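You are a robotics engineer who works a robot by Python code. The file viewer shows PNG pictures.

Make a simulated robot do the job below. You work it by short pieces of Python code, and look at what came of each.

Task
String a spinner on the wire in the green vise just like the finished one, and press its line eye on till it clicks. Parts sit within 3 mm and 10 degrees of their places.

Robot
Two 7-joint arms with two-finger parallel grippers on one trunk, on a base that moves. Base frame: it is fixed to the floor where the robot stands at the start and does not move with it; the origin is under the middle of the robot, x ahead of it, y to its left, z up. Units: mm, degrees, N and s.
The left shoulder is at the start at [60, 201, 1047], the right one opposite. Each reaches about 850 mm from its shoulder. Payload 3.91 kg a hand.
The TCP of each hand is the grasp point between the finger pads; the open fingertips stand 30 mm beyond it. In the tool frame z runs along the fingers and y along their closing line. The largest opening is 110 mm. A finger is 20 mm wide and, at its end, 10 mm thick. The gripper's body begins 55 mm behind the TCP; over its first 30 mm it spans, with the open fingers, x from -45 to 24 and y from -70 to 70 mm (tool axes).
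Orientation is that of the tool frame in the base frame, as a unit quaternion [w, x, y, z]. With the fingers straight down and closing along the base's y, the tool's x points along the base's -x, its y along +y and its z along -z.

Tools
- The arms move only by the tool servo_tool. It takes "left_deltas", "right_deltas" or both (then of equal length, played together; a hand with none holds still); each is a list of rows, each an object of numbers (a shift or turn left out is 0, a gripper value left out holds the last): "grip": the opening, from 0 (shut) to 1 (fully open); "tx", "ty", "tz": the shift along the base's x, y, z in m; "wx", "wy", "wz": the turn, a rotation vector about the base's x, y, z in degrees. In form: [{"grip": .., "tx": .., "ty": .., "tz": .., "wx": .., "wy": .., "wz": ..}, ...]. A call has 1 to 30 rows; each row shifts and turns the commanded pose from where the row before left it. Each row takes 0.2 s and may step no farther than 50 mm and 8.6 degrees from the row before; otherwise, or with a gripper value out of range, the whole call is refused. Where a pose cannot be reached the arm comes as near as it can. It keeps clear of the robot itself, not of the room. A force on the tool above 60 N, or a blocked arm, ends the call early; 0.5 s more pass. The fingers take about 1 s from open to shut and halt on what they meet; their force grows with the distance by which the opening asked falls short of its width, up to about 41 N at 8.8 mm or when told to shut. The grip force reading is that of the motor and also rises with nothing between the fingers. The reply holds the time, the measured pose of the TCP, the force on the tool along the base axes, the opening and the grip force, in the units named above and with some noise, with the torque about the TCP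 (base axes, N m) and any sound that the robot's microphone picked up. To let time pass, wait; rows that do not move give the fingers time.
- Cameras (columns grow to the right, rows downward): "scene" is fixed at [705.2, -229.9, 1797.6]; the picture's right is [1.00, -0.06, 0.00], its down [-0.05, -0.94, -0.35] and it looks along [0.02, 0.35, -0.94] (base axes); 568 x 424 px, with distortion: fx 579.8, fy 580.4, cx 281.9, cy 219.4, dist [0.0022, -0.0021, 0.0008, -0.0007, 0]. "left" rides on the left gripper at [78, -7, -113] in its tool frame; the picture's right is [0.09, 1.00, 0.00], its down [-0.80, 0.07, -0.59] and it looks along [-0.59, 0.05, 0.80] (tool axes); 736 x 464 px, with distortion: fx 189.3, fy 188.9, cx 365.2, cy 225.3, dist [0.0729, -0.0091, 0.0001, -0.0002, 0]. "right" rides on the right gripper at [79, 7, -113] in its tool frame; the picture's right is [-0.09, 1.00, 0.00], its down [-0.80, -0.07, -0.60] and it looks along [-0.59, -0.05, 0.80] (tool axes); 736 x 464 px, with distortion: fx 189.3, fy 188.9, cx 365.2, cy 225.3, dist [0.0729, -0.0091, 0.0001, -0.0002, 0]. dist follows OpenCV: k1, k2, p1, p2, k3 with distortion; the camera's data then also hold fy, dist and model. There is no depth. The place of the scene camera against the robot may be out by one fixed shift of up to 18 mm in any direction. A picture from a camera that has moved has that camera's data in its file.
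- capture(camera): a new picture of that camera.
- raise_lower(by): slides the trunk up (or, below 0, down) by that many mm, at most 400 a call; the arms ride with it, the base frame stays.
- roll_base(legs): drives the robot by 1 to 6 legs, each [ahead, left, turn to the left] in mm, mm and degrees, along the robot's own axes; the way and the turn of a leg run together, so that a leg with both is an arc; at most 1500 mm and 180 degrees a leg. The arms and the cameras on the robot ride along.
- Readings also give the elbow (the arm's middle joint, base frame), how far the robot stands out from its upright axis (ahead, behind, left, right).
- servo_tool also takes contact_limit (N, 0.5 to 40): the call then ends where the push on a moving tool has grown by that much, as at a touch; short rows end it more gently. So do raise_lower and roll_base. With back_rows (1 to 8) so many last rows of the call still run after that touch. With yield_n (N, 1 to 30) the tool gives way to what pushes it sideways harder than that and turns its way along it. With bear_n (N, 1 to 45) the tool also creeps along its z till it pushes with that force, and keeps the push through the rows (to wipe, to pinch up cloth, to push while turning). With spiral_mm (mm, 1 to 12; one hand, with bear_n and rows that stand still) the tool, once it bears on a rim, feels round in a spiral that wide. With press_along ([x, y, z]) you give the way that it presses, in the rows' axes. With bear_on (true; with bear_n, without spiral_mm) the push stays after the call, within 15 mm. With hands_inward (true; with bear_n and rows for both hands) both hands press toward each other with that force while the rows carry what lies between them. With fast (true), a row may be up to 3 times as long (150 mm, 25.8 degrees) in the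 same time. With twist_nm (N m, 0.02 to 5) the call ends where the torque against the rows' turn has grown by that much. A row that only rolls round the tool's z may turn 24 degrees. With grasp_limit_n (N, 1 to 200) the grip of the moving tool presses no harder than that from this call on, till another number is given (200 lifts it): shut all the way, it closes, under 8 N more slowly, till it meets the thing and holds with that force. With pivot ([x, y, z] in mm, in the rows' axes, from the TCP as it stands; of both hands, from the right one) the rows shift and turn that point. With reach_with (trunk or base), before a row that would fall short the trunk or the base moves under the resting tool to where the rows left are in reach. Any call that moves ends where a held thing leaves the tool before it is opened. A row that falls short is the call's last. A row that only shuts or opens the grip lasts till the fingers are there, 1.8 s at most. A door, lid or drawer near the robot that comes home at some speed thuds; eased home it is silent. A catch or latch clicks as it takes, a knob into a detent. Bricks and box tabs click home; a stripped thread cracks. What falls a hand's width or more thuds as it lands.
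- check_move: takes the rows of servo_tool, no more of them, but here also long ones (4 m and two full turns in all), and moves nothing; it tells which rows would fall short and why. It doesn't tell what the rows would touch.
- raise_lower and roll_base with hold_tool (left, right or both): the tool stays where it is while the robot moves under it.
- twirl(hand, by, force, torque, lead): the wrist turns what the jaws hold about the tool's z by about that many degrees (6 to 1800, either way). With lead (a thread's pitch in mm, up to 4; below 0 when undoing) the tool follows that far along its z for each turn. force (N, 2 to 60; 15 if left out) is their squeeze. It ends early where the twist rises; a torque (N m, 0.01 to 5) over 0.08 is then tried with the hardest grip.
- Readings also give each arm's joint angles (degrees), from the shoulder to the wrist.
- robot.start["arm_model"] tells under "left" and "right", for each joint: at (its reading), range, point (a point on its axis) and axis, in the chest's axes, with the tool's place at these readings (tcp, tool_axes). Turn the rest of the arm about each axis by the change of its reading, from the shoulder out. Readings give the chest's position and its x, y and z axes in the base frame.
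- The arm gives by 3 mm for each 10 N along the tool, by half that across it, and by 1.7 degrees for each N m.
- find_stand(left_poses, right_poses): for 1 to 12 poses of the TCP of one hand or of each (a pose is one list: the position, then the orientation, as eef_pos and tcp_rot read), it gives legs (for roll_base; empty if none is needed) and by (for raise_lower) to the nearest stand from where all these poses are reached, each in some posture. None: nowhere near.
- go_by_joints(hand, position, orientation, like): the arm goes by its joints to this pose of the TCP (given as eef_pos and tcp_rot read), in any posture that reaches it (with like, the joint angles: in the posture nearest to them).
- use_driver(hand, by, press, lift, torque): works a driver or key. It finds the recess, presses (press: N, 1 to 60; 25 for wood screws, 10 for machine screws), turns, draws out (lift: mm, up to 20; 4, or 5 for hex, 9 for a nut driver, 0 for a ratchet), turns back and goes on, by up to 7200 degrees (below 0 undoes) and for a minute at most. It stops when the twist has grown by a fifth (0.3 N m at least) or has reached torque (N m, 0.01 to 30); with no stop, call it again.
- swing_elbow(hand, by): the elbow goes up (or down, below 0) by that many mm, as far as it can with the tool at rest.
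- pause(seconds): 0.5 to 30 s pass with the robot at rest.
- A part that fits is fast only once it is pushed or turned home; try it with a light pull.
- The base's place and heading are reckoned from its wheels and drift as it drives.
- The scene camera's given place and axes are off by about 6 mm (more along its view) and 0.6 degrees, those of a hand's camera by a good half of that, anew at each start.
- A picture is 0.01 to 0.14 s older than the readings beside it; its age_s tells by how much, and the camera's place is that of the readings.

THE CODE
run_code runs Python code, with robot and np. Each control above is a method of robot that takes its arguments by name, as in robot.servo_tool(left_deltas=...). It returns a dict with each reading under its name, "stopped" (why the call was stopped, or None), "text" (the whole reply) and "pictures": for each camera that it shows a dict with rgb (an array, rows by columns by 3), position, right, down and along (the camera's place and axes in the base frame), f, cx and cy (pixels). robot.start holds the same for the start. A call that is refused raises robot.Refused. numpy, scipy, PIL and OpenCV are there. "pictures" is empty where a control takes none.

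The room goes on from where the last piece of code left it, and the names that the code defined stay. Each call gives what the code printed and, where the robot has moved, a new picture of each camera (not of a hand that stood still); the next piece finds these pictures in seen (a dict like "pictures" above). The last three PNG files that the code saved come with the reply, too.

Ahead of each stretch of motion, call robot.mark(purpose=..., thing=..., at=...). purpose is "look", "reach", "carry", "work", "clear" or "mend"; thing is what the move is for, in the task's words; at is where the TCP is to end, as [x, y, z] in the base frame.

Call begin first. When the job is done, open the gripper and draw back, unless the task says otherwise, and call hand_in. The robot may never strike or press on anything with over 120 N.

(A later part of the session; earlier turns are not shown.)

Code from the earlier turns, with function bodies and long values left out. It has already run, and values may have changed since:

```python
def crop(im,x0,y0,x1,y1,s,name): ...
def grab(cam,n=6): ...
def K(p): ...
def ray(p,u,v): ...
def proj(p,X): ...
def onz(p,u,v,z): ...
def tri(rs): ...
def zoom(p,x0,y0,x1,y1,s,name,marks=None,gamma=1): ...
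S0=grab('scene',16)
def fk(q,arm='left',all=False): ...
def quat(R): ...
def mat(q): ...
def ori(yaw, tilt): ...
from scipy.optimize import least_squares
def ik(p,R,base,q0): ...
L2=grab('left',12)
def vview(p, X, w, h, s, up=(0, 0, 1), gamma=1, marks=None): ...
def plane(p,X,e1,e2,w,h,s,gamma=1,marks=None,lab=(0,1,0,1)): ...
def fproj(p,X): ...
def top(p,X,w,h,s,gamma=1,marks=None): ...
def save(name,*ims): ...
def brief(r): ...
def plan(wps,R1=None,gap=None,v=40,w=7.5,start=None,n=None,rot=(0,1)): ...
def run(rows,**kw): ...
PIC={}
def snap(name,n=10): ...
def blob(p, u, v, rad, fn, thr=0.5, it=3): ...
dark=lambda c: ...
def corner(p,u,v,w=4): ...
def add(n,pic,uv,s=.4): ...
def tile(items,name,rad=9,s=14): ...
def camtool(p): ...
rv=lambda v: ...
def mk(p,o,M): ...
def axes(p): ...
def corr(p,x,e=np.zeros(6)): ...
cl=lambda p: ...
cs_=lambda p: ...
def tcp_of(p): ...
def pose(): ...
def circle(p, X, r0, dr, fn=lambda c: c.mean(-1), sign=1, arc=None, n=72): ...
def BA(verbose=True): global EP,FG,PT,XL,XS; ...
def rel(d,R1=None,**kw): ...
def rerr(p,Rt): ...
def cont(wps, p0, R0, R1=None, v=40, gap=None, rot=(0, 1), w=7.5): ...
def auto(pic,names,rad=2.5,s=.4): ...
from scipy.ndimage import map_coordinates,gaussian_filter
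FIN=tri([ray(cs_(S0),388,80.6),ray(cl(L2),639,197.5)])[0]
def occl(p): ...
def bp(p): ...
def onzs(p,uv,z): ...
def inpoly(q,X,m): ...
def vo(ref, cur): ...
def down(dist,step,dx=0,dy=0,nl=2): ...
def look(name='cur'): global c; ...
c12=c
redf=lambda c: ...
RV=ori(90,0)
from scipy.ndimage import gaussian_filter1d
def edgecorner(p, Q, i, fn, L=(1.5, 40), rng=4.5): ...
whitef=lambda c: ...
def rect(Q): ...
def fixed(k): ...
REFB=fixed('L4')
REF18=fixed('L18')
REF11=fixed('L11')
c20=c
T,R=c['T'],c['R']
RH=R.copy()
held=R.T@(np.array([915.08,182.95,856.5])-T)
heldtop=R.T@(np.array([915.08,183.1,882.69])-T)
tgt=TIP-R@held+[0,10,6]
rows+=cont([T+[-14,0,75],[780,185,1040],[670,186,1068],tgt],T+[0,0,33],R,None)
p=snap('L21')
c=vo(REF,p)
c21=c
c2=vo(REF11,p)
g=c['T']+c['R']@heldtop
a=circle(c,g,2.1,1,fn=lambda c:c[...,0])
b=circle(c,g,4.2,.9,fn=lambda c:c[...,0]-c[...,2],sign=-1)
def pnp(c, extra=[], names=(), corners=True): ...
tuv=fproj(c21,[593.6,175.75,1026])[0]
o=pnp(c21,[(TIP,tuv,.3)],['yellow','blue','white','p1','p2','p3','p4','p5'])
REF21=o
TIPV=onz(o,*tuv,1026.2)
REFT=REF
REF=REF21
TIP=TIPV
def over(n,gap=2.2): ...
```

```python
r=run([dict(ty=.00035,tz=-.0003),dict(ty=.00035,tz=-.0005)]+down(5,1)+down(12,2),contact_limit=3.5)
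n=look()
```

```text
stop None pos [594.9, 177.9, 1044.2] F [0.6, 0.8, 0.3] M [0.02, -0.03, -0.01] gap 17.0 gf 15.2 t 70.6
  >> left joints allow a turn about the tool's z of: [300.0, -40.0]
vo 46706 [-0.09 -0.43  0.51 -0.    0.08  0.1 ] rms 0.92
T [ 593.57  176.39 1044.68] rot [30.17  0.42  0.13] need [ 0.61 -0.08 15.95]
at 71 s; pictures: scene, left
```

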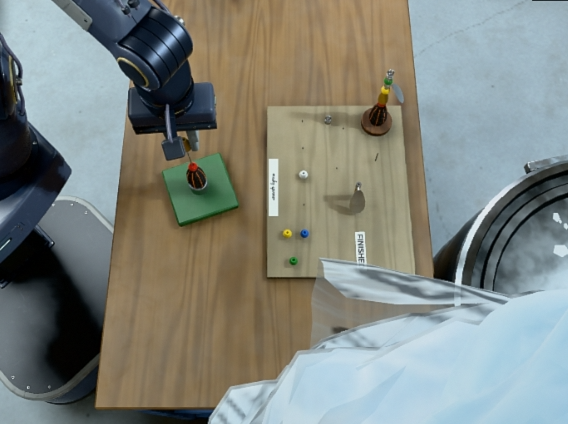

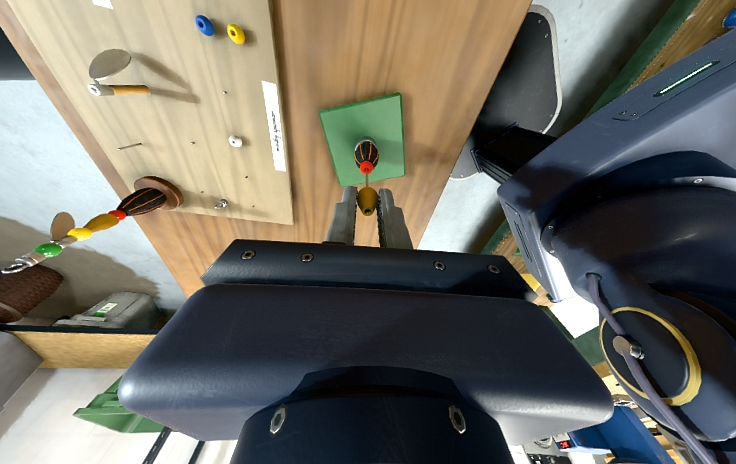

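```python
r=run(down(50,5,.45,0)+down(4,2)+down(9,1),contact_limit=4)
n=look('L22');c22=c;save('a.png',vview(c,[TIP[0],TIP[1],965],60,130,6,gamma=.8))
```

```text
stop stopped in row 20 (left hand): the force on the tool changed by as much as was asked; the commanded pose now lies on the row's line, as far along as the tool got pos [593.0, 177.7, 986.5] F [0.2, -0.3, -1.9] M [0.0, -0.01, 0.03] gap 17.0 gf 15.3 t 75.0
  >> left joints allow a turn about the tool's z of: [300.0, -130.0]
  >> stopped in row 20 (left hand): the force on the tool changed by as much as was asked; the commanded pose now lies on the row's line, as far along as the tool got
vo 40681 [ 0.53 -1.11 -1.24  0.04  0.05  0.08] rms 1.44
T [593.91 176.25 986.29] rot [30.19  0.38  0.1 ] need [ 0.24  0.04 74.35]
at 75 s; pictures: scene, left, a.png
```

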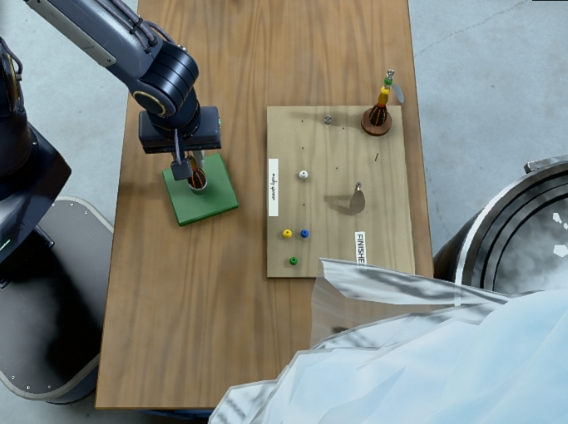

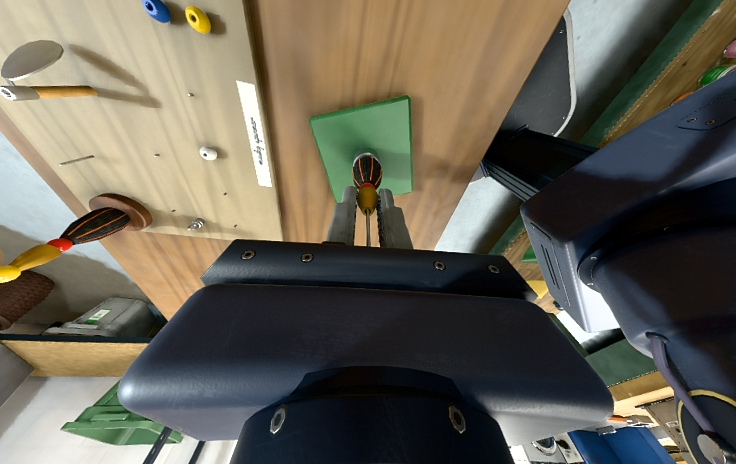

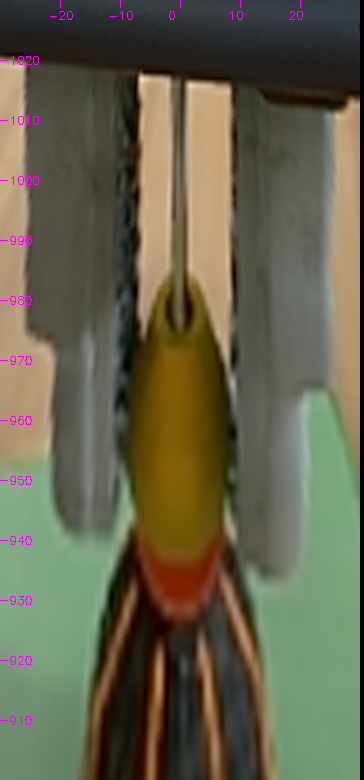

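```python
T,R=c['T'],c['R'];Y=PT['yellow'].copy()
tgt=np.array([Y[0]-.4,Y[1],907])
robot.mark(purpose='clear',thing='brass body',at=list(T+[0,-26,10]))
r=run([{'grip':28/110}])
robot.mark(purpose='reach',thing='yellow bead',at=[Y[0],Y[1],889])
rows=[dict(ty=-.003,tz=.002),dict(ty=-.008,tz=.004),dict(ty=-.015,tz=.004)]
rows2=cont([[610,128,997],[660,100,990],[728,80,945],tgt],T+[0,-26,10],R,RV,v=34);rows2[1]['grip']=19.5/110
r=run(rows+rows2)
p=snap('L23');c=vo(REF11,p);c=pnp(c,[],['white','p3','p5','p2']);c23=c;print(c['T'],tgt,rerr(c,RV))
a=circle(c,Y,2.0,.9,fn=lambda c:c[...,0]);print(Y,a)
save('a.png',top(c,Y+[8,0,0],70,50,12,marks=[Y,PT['blue']]))
```

```text
stop None pos [595.8, 177.3, 986.5] F [0.3, -0.1, -0.5] M [0.01, -0.02, 0.01] gap 27.9 gf 0.1 t 75.8
  >> left_mean force: [-0.29, -0.3, 0.14]
  >> right_mean force: [-0.15, -0.04, -0.22]
  >> left joints allow a turn about the tool's z of: [300.0, -130.0]
stop None pos [738.7, 79.7, 906.0] F [0.1, 0.4, -0.6] M [0.04, -0.01, -0.01] gap 19.9 gf 0.1 t 78.6
  >> left joints allow a turn about the tool's z of: [320.0, -100.0]
vo 29828 [ 0.43 -0.58  0.06  0.08 -0.14 -0.1 ] rms 3.32
pnp 8 [-0.25 -0.32  1.44  0.24  0.05 -0.12] 10.2
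[738.49  79.03 906.52] [739.37  78.19 907.  ] [ 0.34 -0.09 -0.13]
[739.77  78.19 869.45] (array([740.01,  78.79, 869.45]), np.float64(2.25), 0.05)
at 79 s; pictures: scene, left, a.png
```

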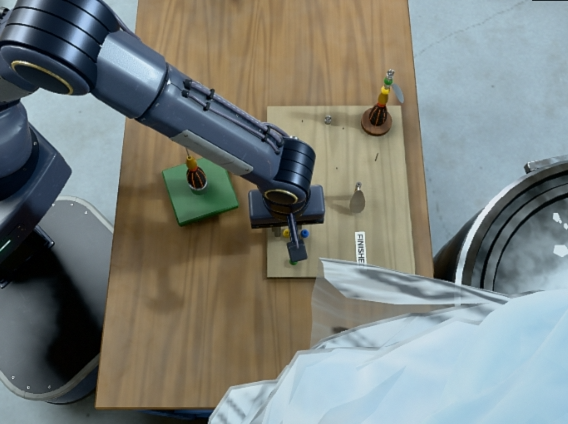

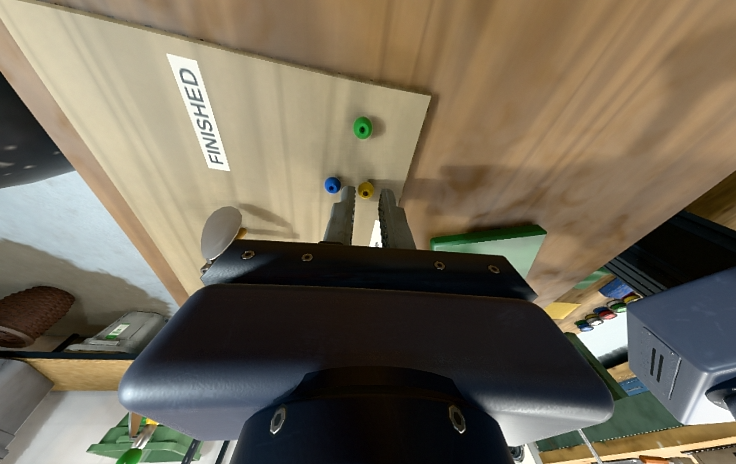

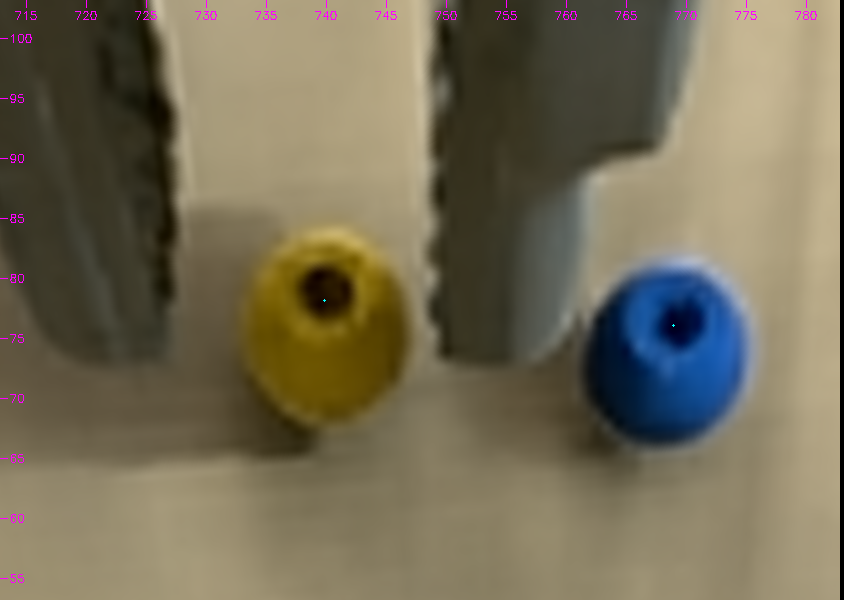

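```python
def hole(c,n,ch,r0=2.1):
    a=circle(c,PT[n],r0,1.0,fn=lambda x:x[...,ch]);return (PT[n],fproj(c,a[0])[0],.3)
c=vo(REFB,PIC['L23']);print(c['T'])
c=pnp(c,[hole(c,'yellow',0),hole(c,'green',1),hole(c,'blue',2)]);REF23=c;print(c['T'],rerr(c,RV))
a=circle(c,Y,2.0,.9,fn=lambda c:c[...,0]);print(a)
d=np.array([a[0][0]-.3,a[0][1],889.3])-c['T'];print(d)
rows=[dict(tx=d[0]/2e3,ty=d[1]/2e3,tz=-.002),dict(tx=d[0]/2e3,ty=d[1]/2e3,tz=-.003)]+[dict(tz=float((d[2]+5)*k/1e3)) for k in [.33,.28,.19,.1,.06,.04]]
r=run(rows,contact_limit=4)
p=snap('L24');c=vo(REF23,p);c24=c;print(c['T'],rerr(c,RV))
a=circle(c,Y,2.0,.9,fn=lambda c:c[...,0]);print(a,c['R'].T@(a[0]-c['T']))
save('a.png',top(c,Y+[8,0,0],70,50,12,marks=[Y,PT['blue']],gamma=.8))
```

```text
vo 33760 [-0.46 -1.04  0.91  0.44 -0.13  0.13] rms 3.47
[737.85  78.88 905.93]
pnp 7 [ 0.15 -0.11  0.42 -0.4   0.01 -0.12] 1.6
[738.    78.78 906.35] [ 0.06 -0.12  0.09]
(array([739.55,  78.29, 869.45]), np.float64(2.25), 0.05)
[  1.25  -0.48 -17.05]
stop None pos [741.5, 81.7, 889.3] F [0.1, 0.6, -0.1] M [0.03, 0.05, 0.01] gap 19.9 gf 0.0 t 80.5
  >> left joints allow a turn about the tool's z of: [320.0, -100.0]
vo 68596 [-0.06 -0.46 -0.62 -0.07 -0.06 -0.02] rms 1.31
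[740.1   79.67 889.56] [ 0.01 -0.18  0.1 ]
(array([739.25,  78.24, 869.45]), np.float64(2.27), 0.04) [ 1.43  0.92 20.1 ]
at 81 s; pictures: scene, left, a.png
```

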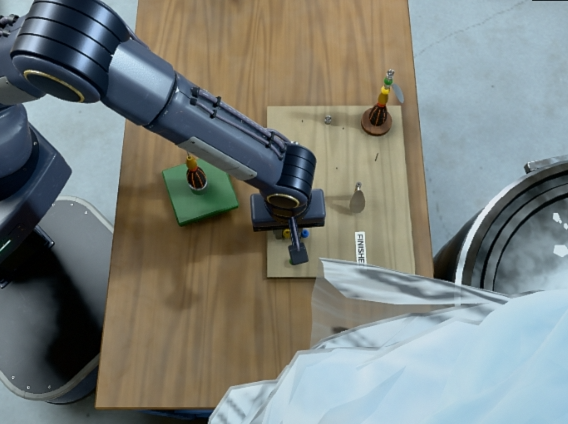

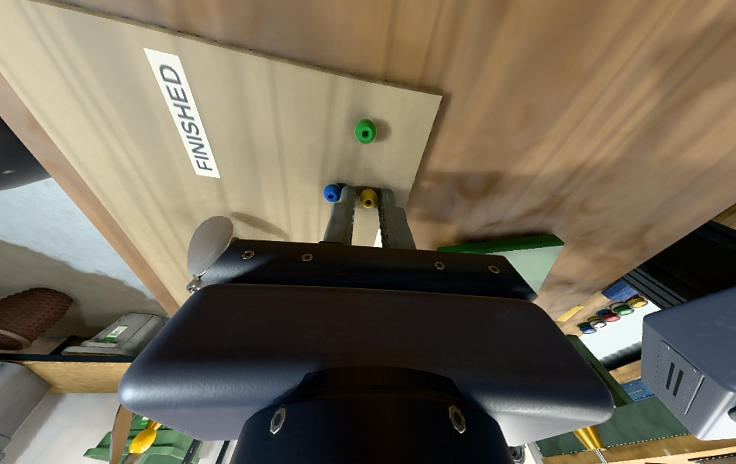

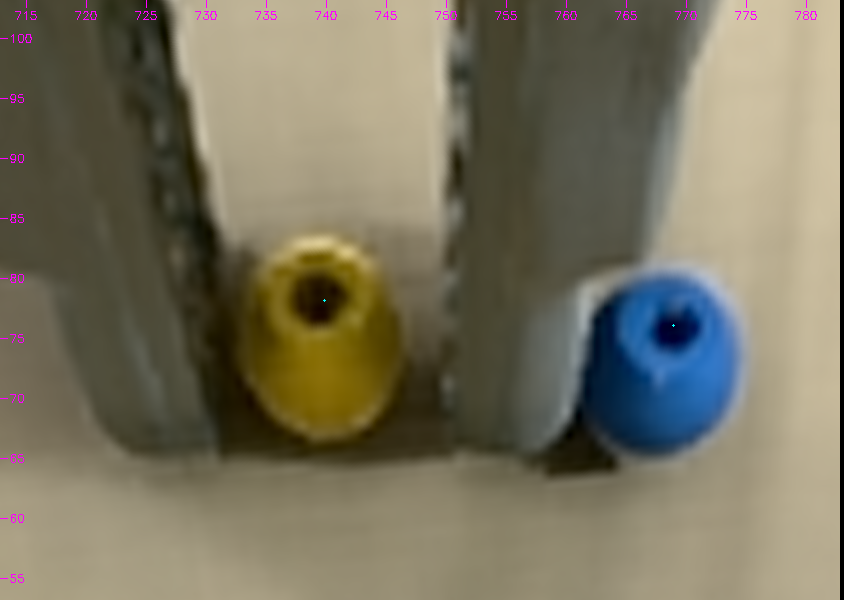

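```python
r=run([dict(tx=-.0006,tz=-.0007),{'grip':0}],grasp_limit_n=16)
p=snap('L25');c=vo(REF23,p);c25=c;print(c['T'],rerr(c,RV))
a=circle(c,Y,2.0,.9,fn=lambda c:c[...,0]);print(a,c['R'].T@(a[0]-c['T']))
save('a.png',top(c24,Y,30,40,16,marks=[Y],gamma=.8),top(c,Y,30,40,16,marks=[Y],gamma=.8))
```

```text
stop None pos [740.5, 80.4, 889.2] F [-0.7, 0.6, -0.9] M [-0.02, -0.03, 0.02] gap 14.8 gf 16.0 t 81.8
  >> left joints allow a turn about the tool's z of: [320.0, -100.0]
vo 68310 [-1.2  -0.79 -0.89 -0.02 -0.17 -0.07] rms 1.25
[738.95  79.52 889.14] [ 0.05 -0.52  0.04]
(array([738.94,  78.43, 869.45]), np.float64(1.82), 0.12) [ 1.1   0.19 19.69]
at 82 s; pictures: scene, left, a.png
```

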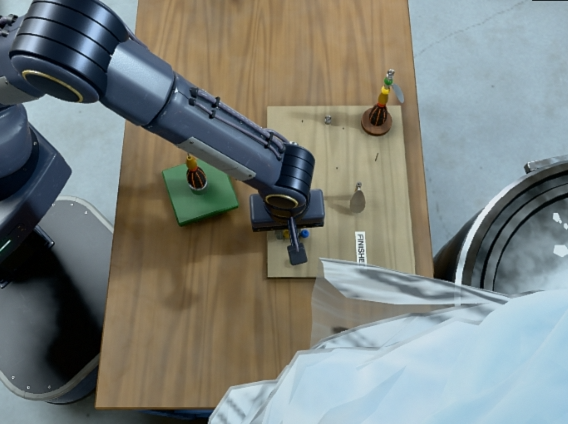

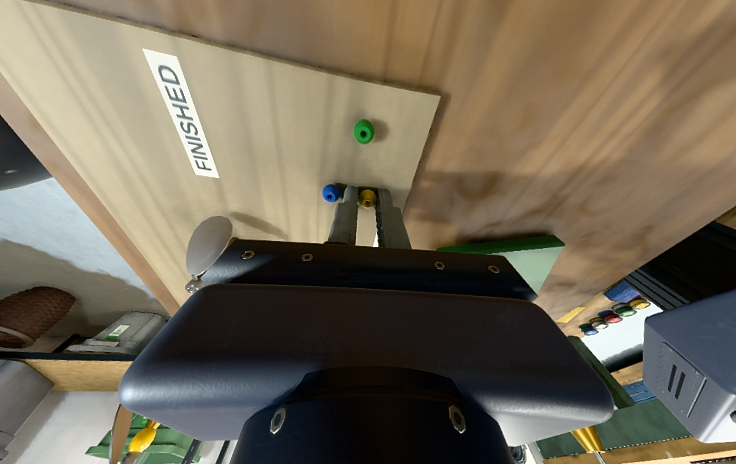

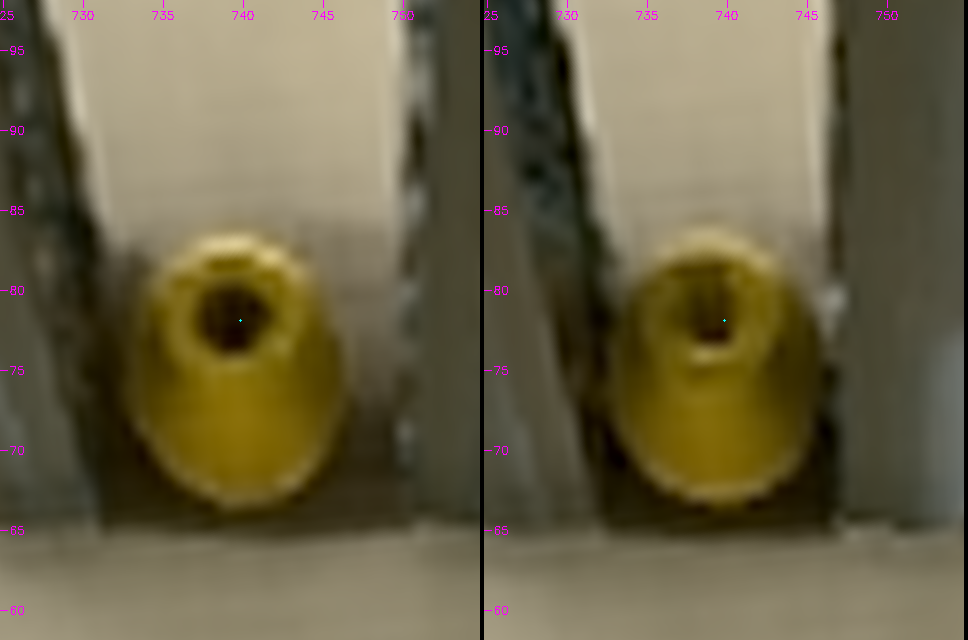

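```python
T,R=c['T'],c['R'];RH=R.copy()
held=R.T@(np.array([738.95,78.43,856.5])-T);heldtop=R.T@(np.array([738.95,78.43,869.45])-T);print(held)
robot.mark(purpose='carry',thing='yellow bead',at=[594,177,1011])
rows=[{'tz':d/1e3} for d in [2,5,11]]
tgt=TIP-R@held+[0,0,13]
rows+=cont([T+[-6,4,60],[690,112,1035],[630,152,1076],tgt],T+[0,0,18],R,None)
r=run(rows)
def look(name='cur'):
    global c
    p=snap(name,6);c=vo(REF,p);n=TIP-(c['T']+c['R']@held);print('T',c['T'],'rot',rerr(c,RH),'need',n);return n
n=look('L26');c26=c
g=c['T']+c['R']@heldtop
a=circle(c,g,2.1,1,fn=lambda c:c[...,0]);print(g,a)
save('a.png',top(c,g,30,50,16,marks=[g]),top(c,TIP,30,50,16,marks=[TIP]))
```

```text
[ 1.11  0.3  32.64]
stop None pos [594.7, 177.6, 1073.3] F [0.1, -0.2, 0.8] M [0.02, -0.01, 0.05] gap 14.8 gf 15.9 t 84.6
  >> left joints allow a turn about the tool's z of: [340.0, -40.0]
vo 47597 [ 0.54 -2.07 -0.68  0.14 -0.06  0.05] rms 1.05
T [ 594.67  174.98 1071.88] rot [0.13 0.47 0.2 ] need [ -0.82   1.63 -13.03]
[ 594.51  173.94 1052.18] (array([ 594.62,  174.02, 1052.18]), np.float64(2.06), 0.05)
at 85 s; pictures: scene, left, a.png
```

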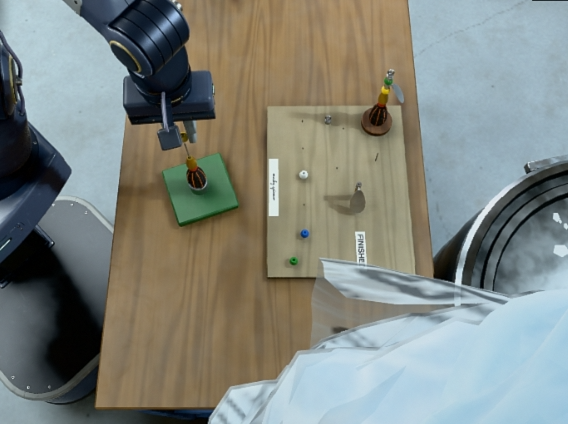

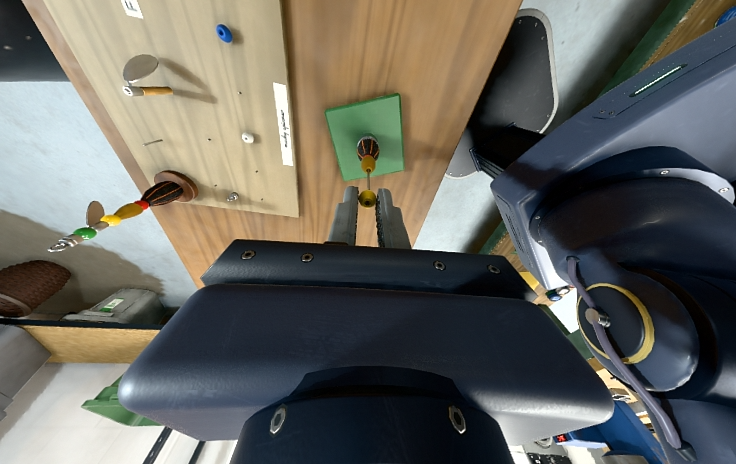

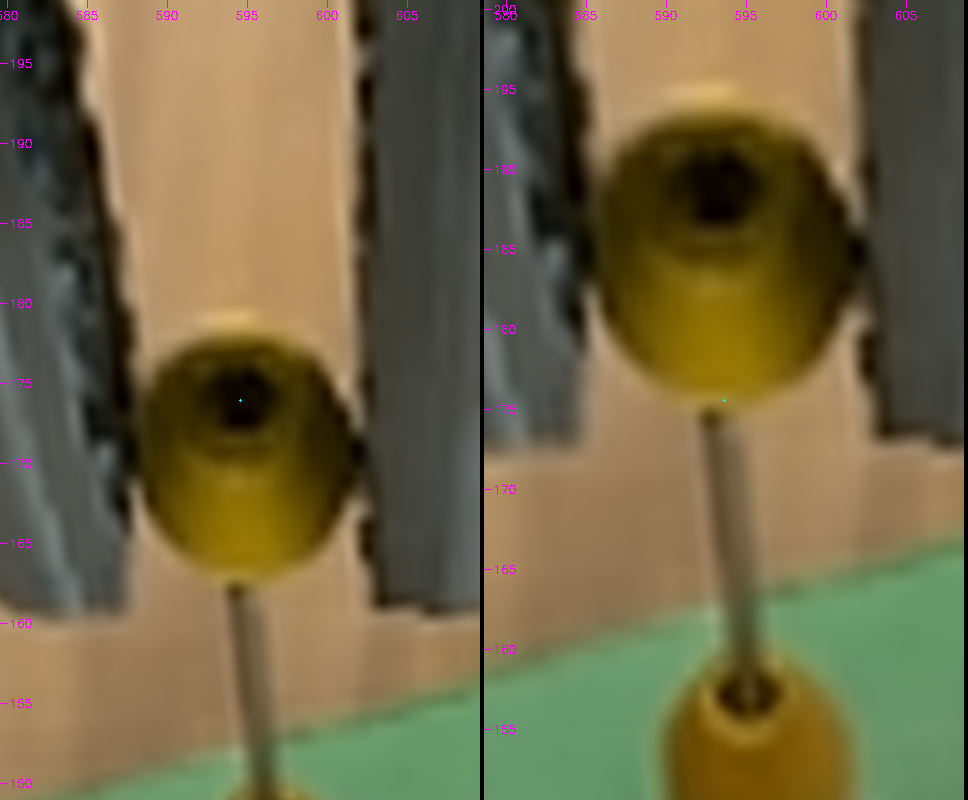

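```python
def wirex(c,z0,z1):
    # sideways offset of the wire's outline from where TIP puts it
    im=np.array(c['rgb'],float);s=np.arange(-4,4,.05);zz=np.linspace(z0,z1,20)
    Pn=np.stack(np.broadcast_arrays(TIP[0]+s[None],TIP[1],zz[:,None]),-1);uv=fproj(c,Pn.reshape(-1,3))
    v=map_coordinates(im[...,0],[uv[:,1],uv[:,0]],order=3).reshape(20,-1).mean(0);dv=gaussian_filter1d(v,4,order=1,mode='nearest')
    return s[dv.argmin()].round(2),v[::8].round()
print(wirex(REF21,1000,1008));print(wirex(c,1000,1008))
r=run(over([-1.15,1.55,-13.0]))
n=look();print(wirex(c,1000,1008))
```

```text
(np.float64(-1.5), array([128., 127., 127., 132., 140., 139., 122., 101.,  92.,  97., 106.,
       110., 111., 113., 116., 115., 112., 109., 108., 107.]))
(np.float64(-1.8), array([148., 147., 150., 154., 152., 138., 117., 101.,  99., 103., 108.,
       114., 124., 137., 150., 156., 156., 154., 155., 157.]))
stop None pos [593.5, 178.9, 1061.9] F [0.5, 0.6, 0.8] M [0.01, 0.03, 0.03] gap 14.8 gf 15.7 t 85.8
  >> left joints allow a turn about the tool's z of: [340.0, -40.0]
vo 47461 [-1.   -2.26  0.79  0.15  0.04  0.16] rms 0.79
T [ 593.79  176.83 1061.25] rot [0.15 0.55 0.16] need [ 0.11 -0.23 -2.41]
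(np.float64(-1.5), array([155., 154., 154., 156., 158., 150., 129., 105.,  93.,  97., 112.,
       131., 149., 161., 166., 168., 168., 166., 165., 165.]))
at 86 s; pictures: scene, left
```

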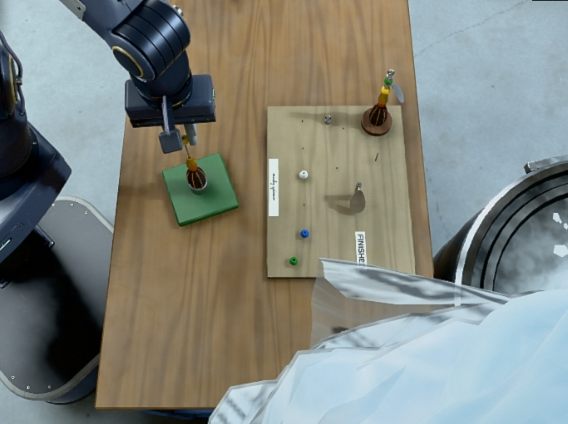

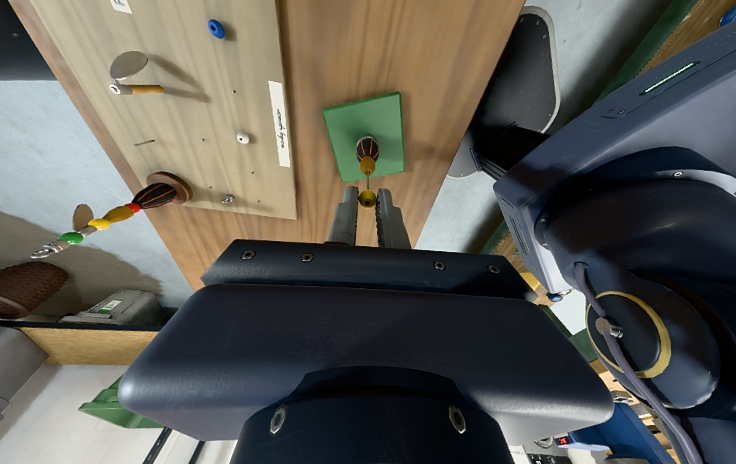

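```python
r=run(down(6,1,0,-.25)+down(2,2)+down(3,3)+down(4,4)+down(30,5)+down(2.5,2.5)+down(8,1),contact_limit=3.5)
n=look('L27');c27=c;save('a.png',vview(c,[TIP[0],TIP[1],985],60,130,6,gamma=.8))
```

```text
stop stopped in row 21 (left hand): the force on the tool changed by as much as was asked; the commanded pose now lies on the row's line, as far along as the tool got pos [595.0, 177.5, 1011.1] F [0.8, -0.2, -0.3] M [0.01, -0.04, -0.01] gap 14.8 gf 16.2 t 90.5
  >> left joints allow a turn about the tool's z of: [300.0, -130.0]
  >> stopped in row 21 (left hand): the force on the tool changed by as much as was asked; the commanded pose now lies on the row's line, as far along as the tool got
vo 43695 [ 0.21 -1.23 -0.67  0.14  0.08  0.08] rms 1.15
T [ 593.51  175.72 1010.83] rot [0.18 0.56 0.18] need [ 0.39  0.87 48.01]
at 91 s; pictures: scene, left, a.png
```

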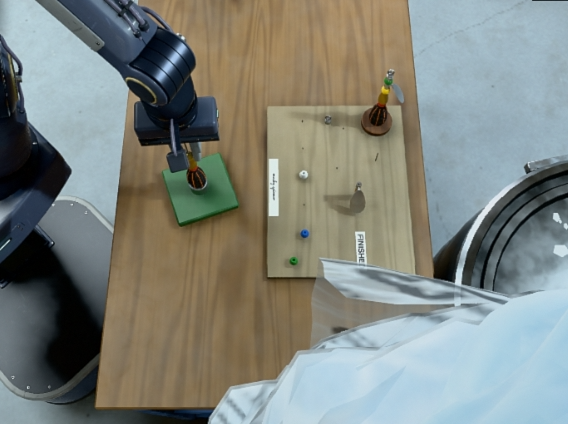

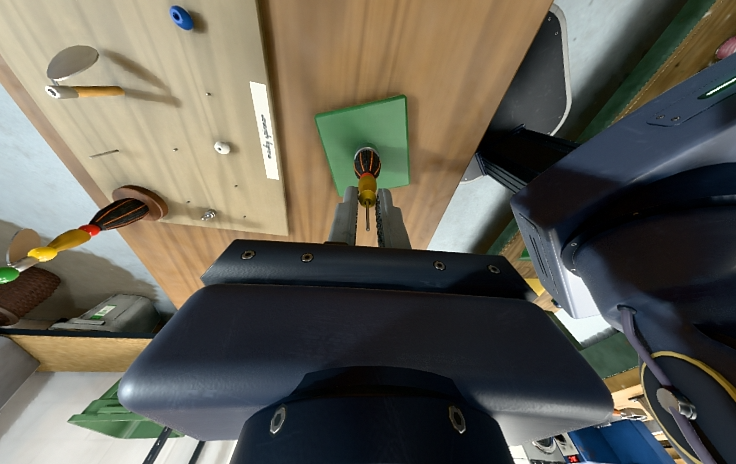

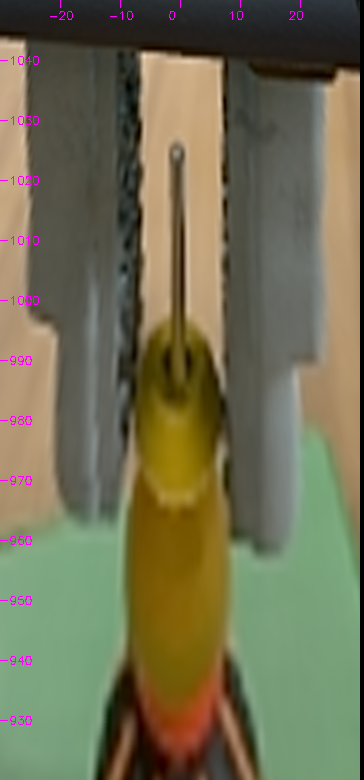

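```python
CL=PT['clev'].copy();print(CL)
F17=fixed('L17');F12=fixed('L12')
def yz(p,X,w,h,s,**k): return plane(p,np.array(X,float),np.array([0,1.,0]),np.array([0,0,-1.]),w,h,s,lab=(X[1],1,X[2],-1),**k)
save('a.png',yz(F17,CL+[0,-12,-25],55,70,9),yz(c22,CL+[0,-12,-25],55,70,9))
save('b.png',top(c20,CL+[0,-15,-4],50,65,9),top(REF18,CL+[0,-15,-4],50,65,9))
EYE=tri([ray(F12,*fproj(c12,[831.9,290.3,867])[0]),ray(REF21,227,194)])[0];print(EYE)
save('c.png',*[top(q,[832,291,874],26,26,12) for q in (F12,F17,c22,cs_(S0))])
```

```text
[863.36 138.6  912.66]
[830.32 290.57 869.1 ]
at 91 s; pictures: a.png, b.png, c.png
```

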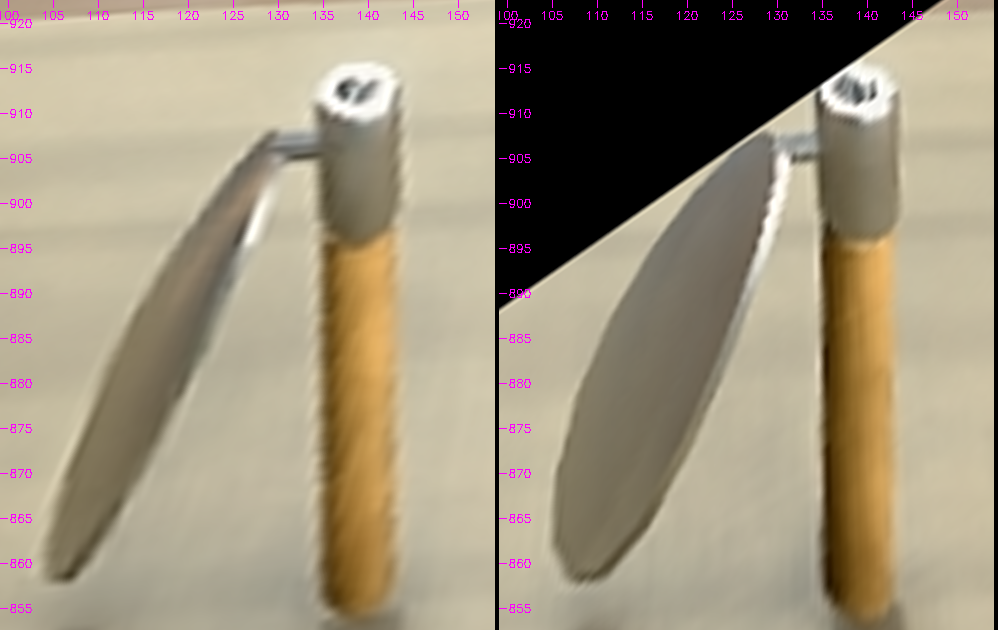

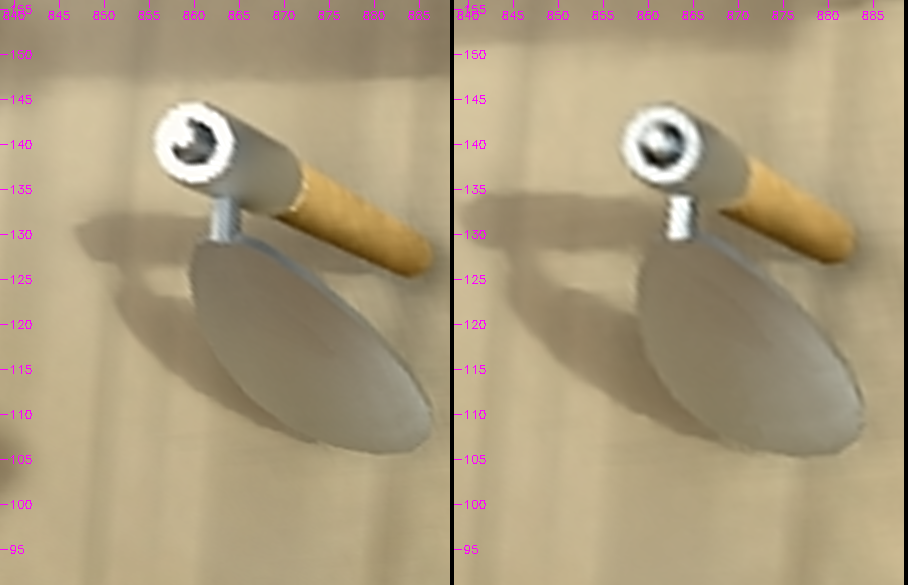

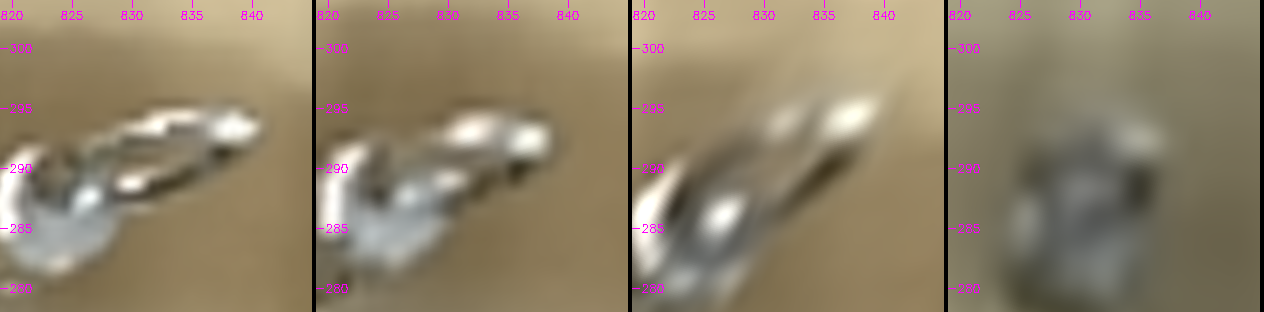

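```python
F2=fixed('L2');Ss=cs_(S0)
FIN=tri([ray(Ss,388,80.6),ray(F2,639,197.5),ray(REFT,25,309.5)])[0];print(FIN)
print('blade tip',tri([ray(Ss,402.3,103),ray(F2,595.5,201),ray(REFT,65.5,276)]))
print('blade mid',tri([ray(Ss,397.7,92.6),ray(F2,611,198.3),ray(REFT,54,286.5)]))
ims=[]
for q in (F2,REF21,c26,Ss):
    d=FIN-q['position'];print(np.degrees(np.arctan2(d[1],d[0])));ims.append(vview(q,[FIN[0],FIN[1],1012],22,40,14))
save('a.png',*ims)
ims=[]
for q in (F12,F17,c22,REF21,Ss):
    d=EYE-q['position'];print(np.degrees(np.arctan2(d[1],d[0])));ims.append(vview(q,[831.6,290.8,868],20,40,14))
save('b.png',*ims)
```

```text
[919.93 281.91 992.61]
blade tip (array([950.74, 267.89, 943.26]), [0.52, 0.57, 0.67])
blade mid (array([940.82, 276.01, 959.77]), [1.63, 0.55, 1.82])
25.608657130000125
28.422744286946166
29.934370478830935
68.13096450552895
26.29380967580853
26.953577661199574
39.81838463671844
38.35450131140135
77.27496088382199
at 91 s; pictures: a.png, b.png
```

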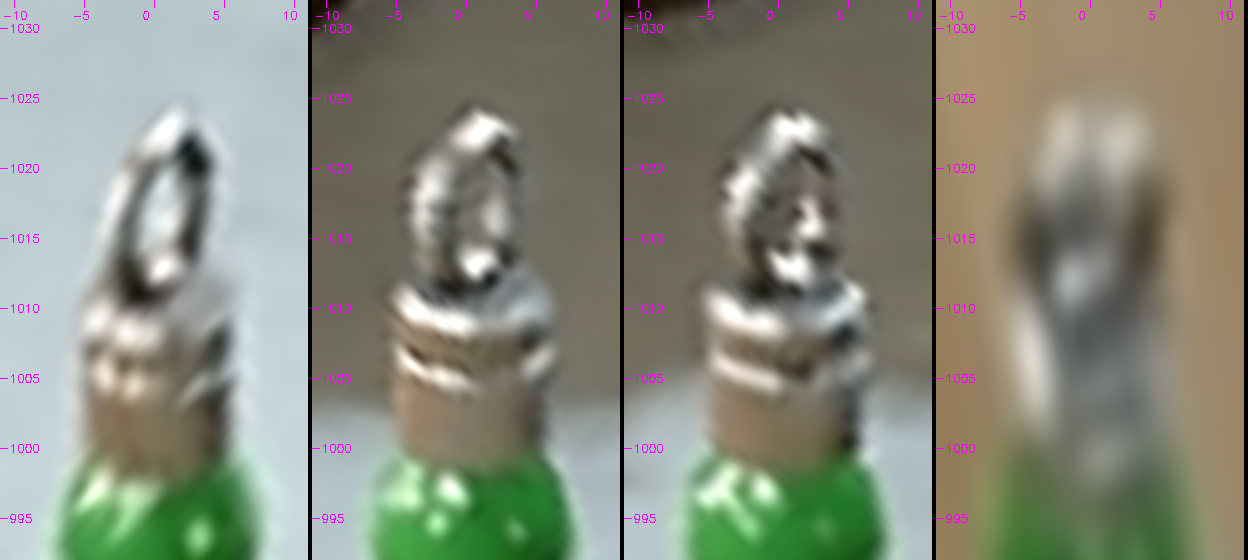

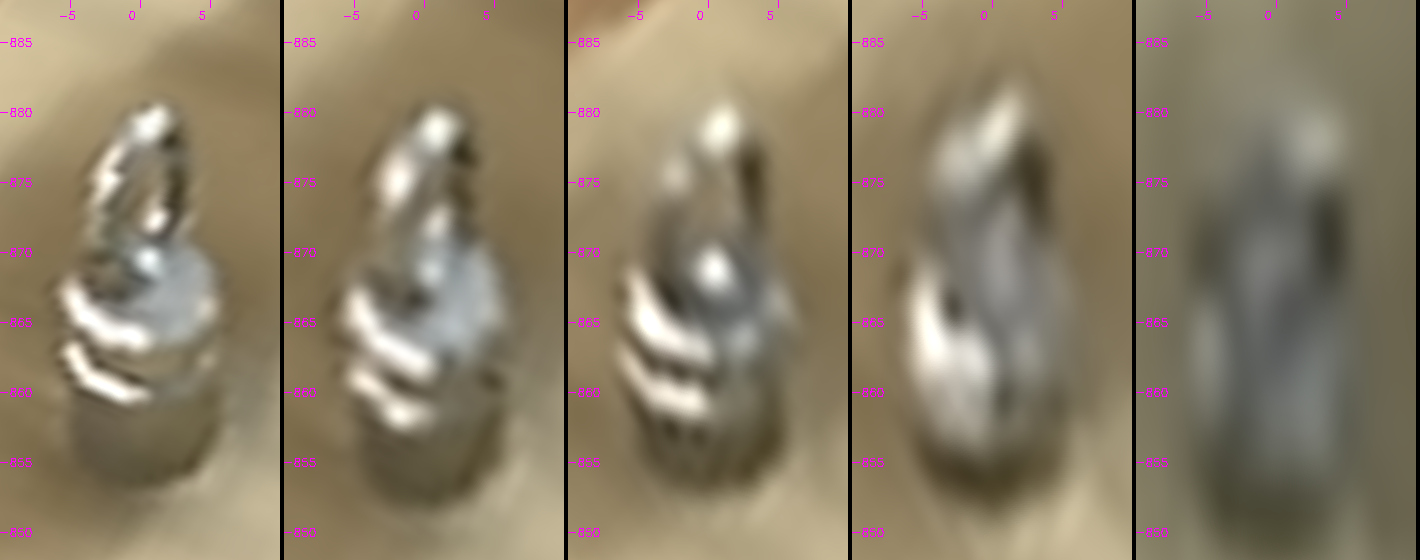

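```python
T,R=c27['T'],c27['R']
RC=ori(88,0)
tgt=np.array([CL[0],CL[1],950])-RC@[4.6,0,0]
robot.mark(purpose='clear',thing='yellow bead',at=list(T+[0,-26,12]))
r=run([{'grip':24/110}])
robot.mark(purpose='reach',thing='clevis with blade',at=[tgt[0],tgt[1],930])
rows=[dict(ty=-.003,tz=.002),dict(ty=-.008,tz=.005),dict(ty=-.015,tz=.005)]
rows2=cont([[625,134,1027],[740,134,1020],[848,142,982],tgt],T+[0,-26,12],R,RC,v=38)
r=run(rows+rows2)
p=snap('L28');c=vo(REF18,p);c28=c;print(c['T'],tgt,rerr(c,RC))
save('a.png',top(c,CL+[0,-12,0],60,65,12,marks=[CL]))
```

```text
stop None pos [595.2, 178.0, 1011.4] F [0.4, 0.5, 0.0] M [-0.01, 0.0, 0.0] gap 23.7 gf 0.0 t 91.3
  >> left_mean force: [0.26, 0.1, -0.29]
  >> right_mean force: [-0.03, 0.16, 0.22]
  >> left joints allow a turn about the tool's z of: [300.0, -130.0]
stop None pos [863.2, 146.5, 949.6] F [-0.1, 0.7, 0.2] M [0.0, 0.0, 0.01] gap 23.7 gf 0.1 t 94.5
  >> left joints allow a turn about the tool's z of: [290.0, -90.0]
vo 50868 [-1.89 -0.59  0.38 -0.23  0.04  0.08] rms 5.14
[862.56 145.3  949.77] [863.53 143.19 950.  ] [-0.16 -0.06 -0.38]
at 95 s; pictures: scene, left, a.png
```

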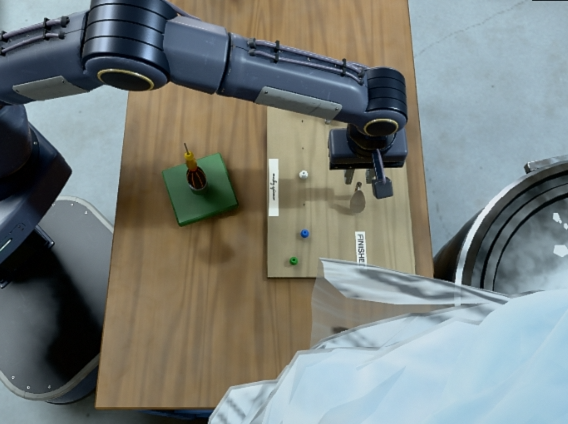

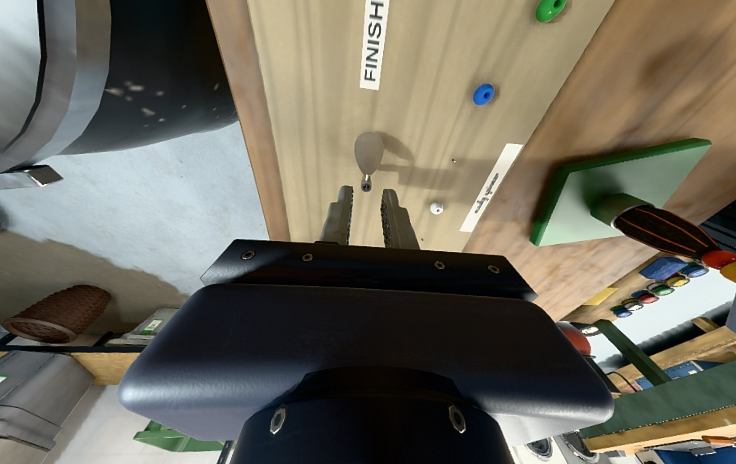

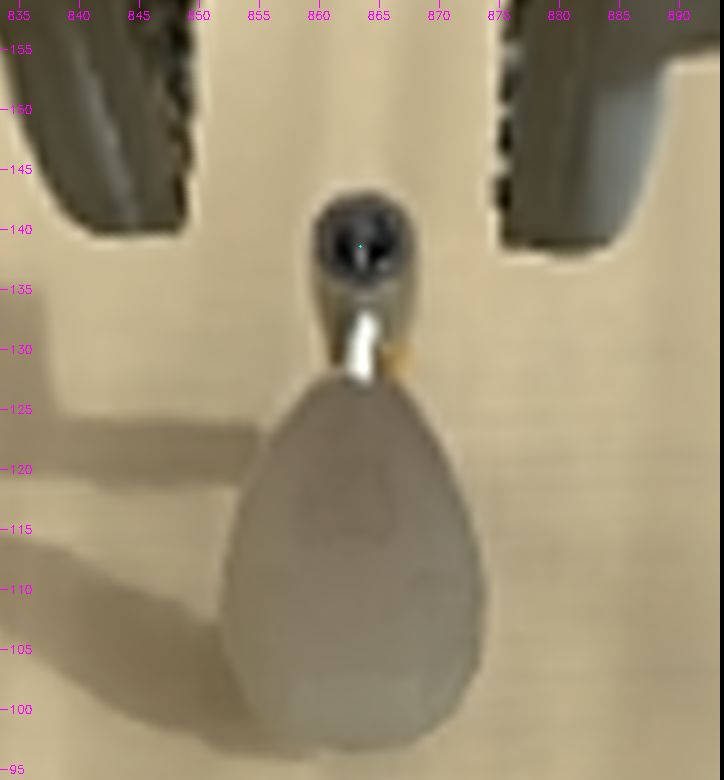

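```python
c=pnp(c28,[hole(c28,'blue',2)],['white','p3']);REF28=c;print(c['T'])
rows=[dict(tx=.0004,ty=-.0013,tz=-.003),dict(tx=.0004,ty=-.0013,tz=-.005)]+[dict(tz=-k/1e3) for k in [5,3.5,2,1]]
r=run(rows,contact_limit=4)
p=snap('L29');c=vo(REF28,p);c29=c;print(c['T'],rerr(c,RC))
a=circle(c,CL,4.3,1,arc=lambda t:t<200 or t>340);print(a,c['R'].T@(a[0]-c['T']))
save('a.png',top(c,CL+[0,-5,0],40,45,16,marks=[CL],gamma=.8))
```

```text
pnp 9 [-0.15  0.27 -0.36  0.01 -0.04 -0.04] 1.1
[862.42 145.57 949.41]
stop None pos [863.9, 143.4, 930.0] F [0.4, 1.3, 0.5] M [0.01, -0.01, -0.02] gap 23.7 gf 0.2 t 96.1
  >> left joints allow a turn about the tool's z of: [290.0, -90.0]
vo 60967 [-0.17 -0.04 -0.56 -0.26 -0.06  0.1 ] rms 3.83
[862.77 143.07 930.  ] [-0.28 -0.27 -0.34]
(array([863.28, 138.63, 912.66]), np.float64(4.58), 0.05) [ 4.33 -0.61 17.37]
at 96 s; pictures: scene, left, a.png
```

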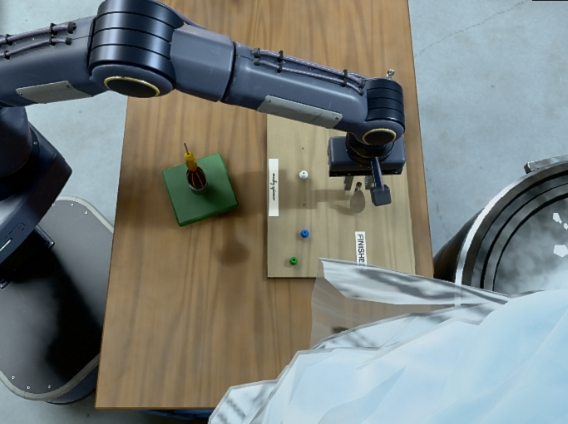

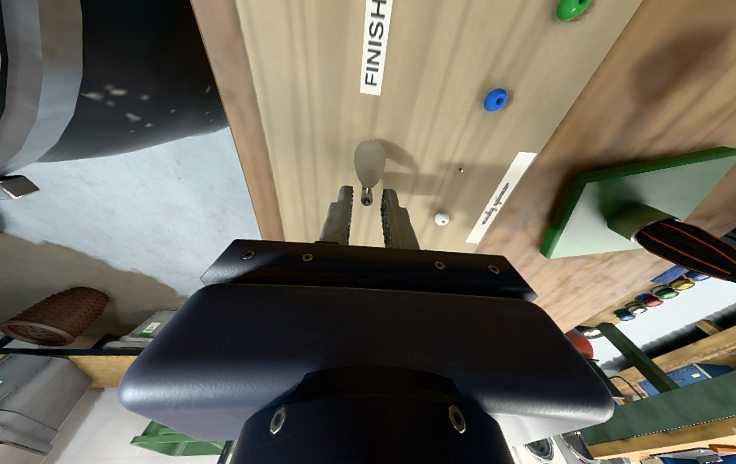

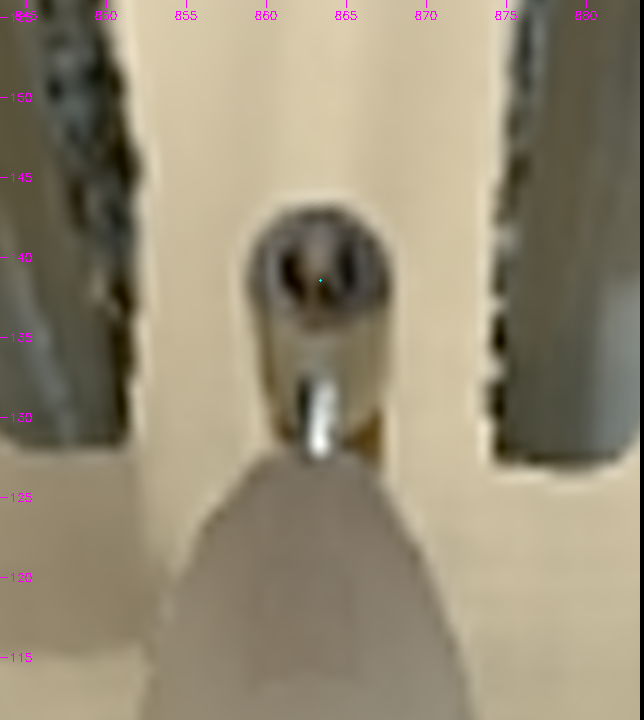

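```python
r=run([dict(tx=.0007),{'grip':0}],grasp_limit_n=22)
p=snap('L30');c=vo(c29,p);c30=c;print(c['T'],rerr(c,RC))
a=circle(c,CL,4.3,1,arc=lambda t:t<200 or t>340);print(a,c['R'].T@(a[0]-c['T']))
save('a.png',top(c29,CL+[0,-18,0],34,60,16,marks=[CL],gamma=.8),top(c,CL+[0,-18,0],34,60,16,marks=[CL],gamma=.8))
```

```text
stop None pos [863.7, 143.8, 930.1] F [-0.4, 0.3, 0.2] M [0.01, 0.02, -0.01] gap 8.1 gf 20.6 t 97.5
  >> left joints allow a turn about the tool's z of: [290.0, -90.0]
vo 67236 [ 0.18  0.86  1.05 -0.18 -0.14  0.12] rms 1.69
[863.5  143.07 929.95] [-0.24 -0.52 -0.35]
(array([863.12, 138.32, 912.66]), np.float64(4.99), 0.11) [ 4.7   0.34 17.3 ]
at 98 s; pictures: scene, left, a.png
```

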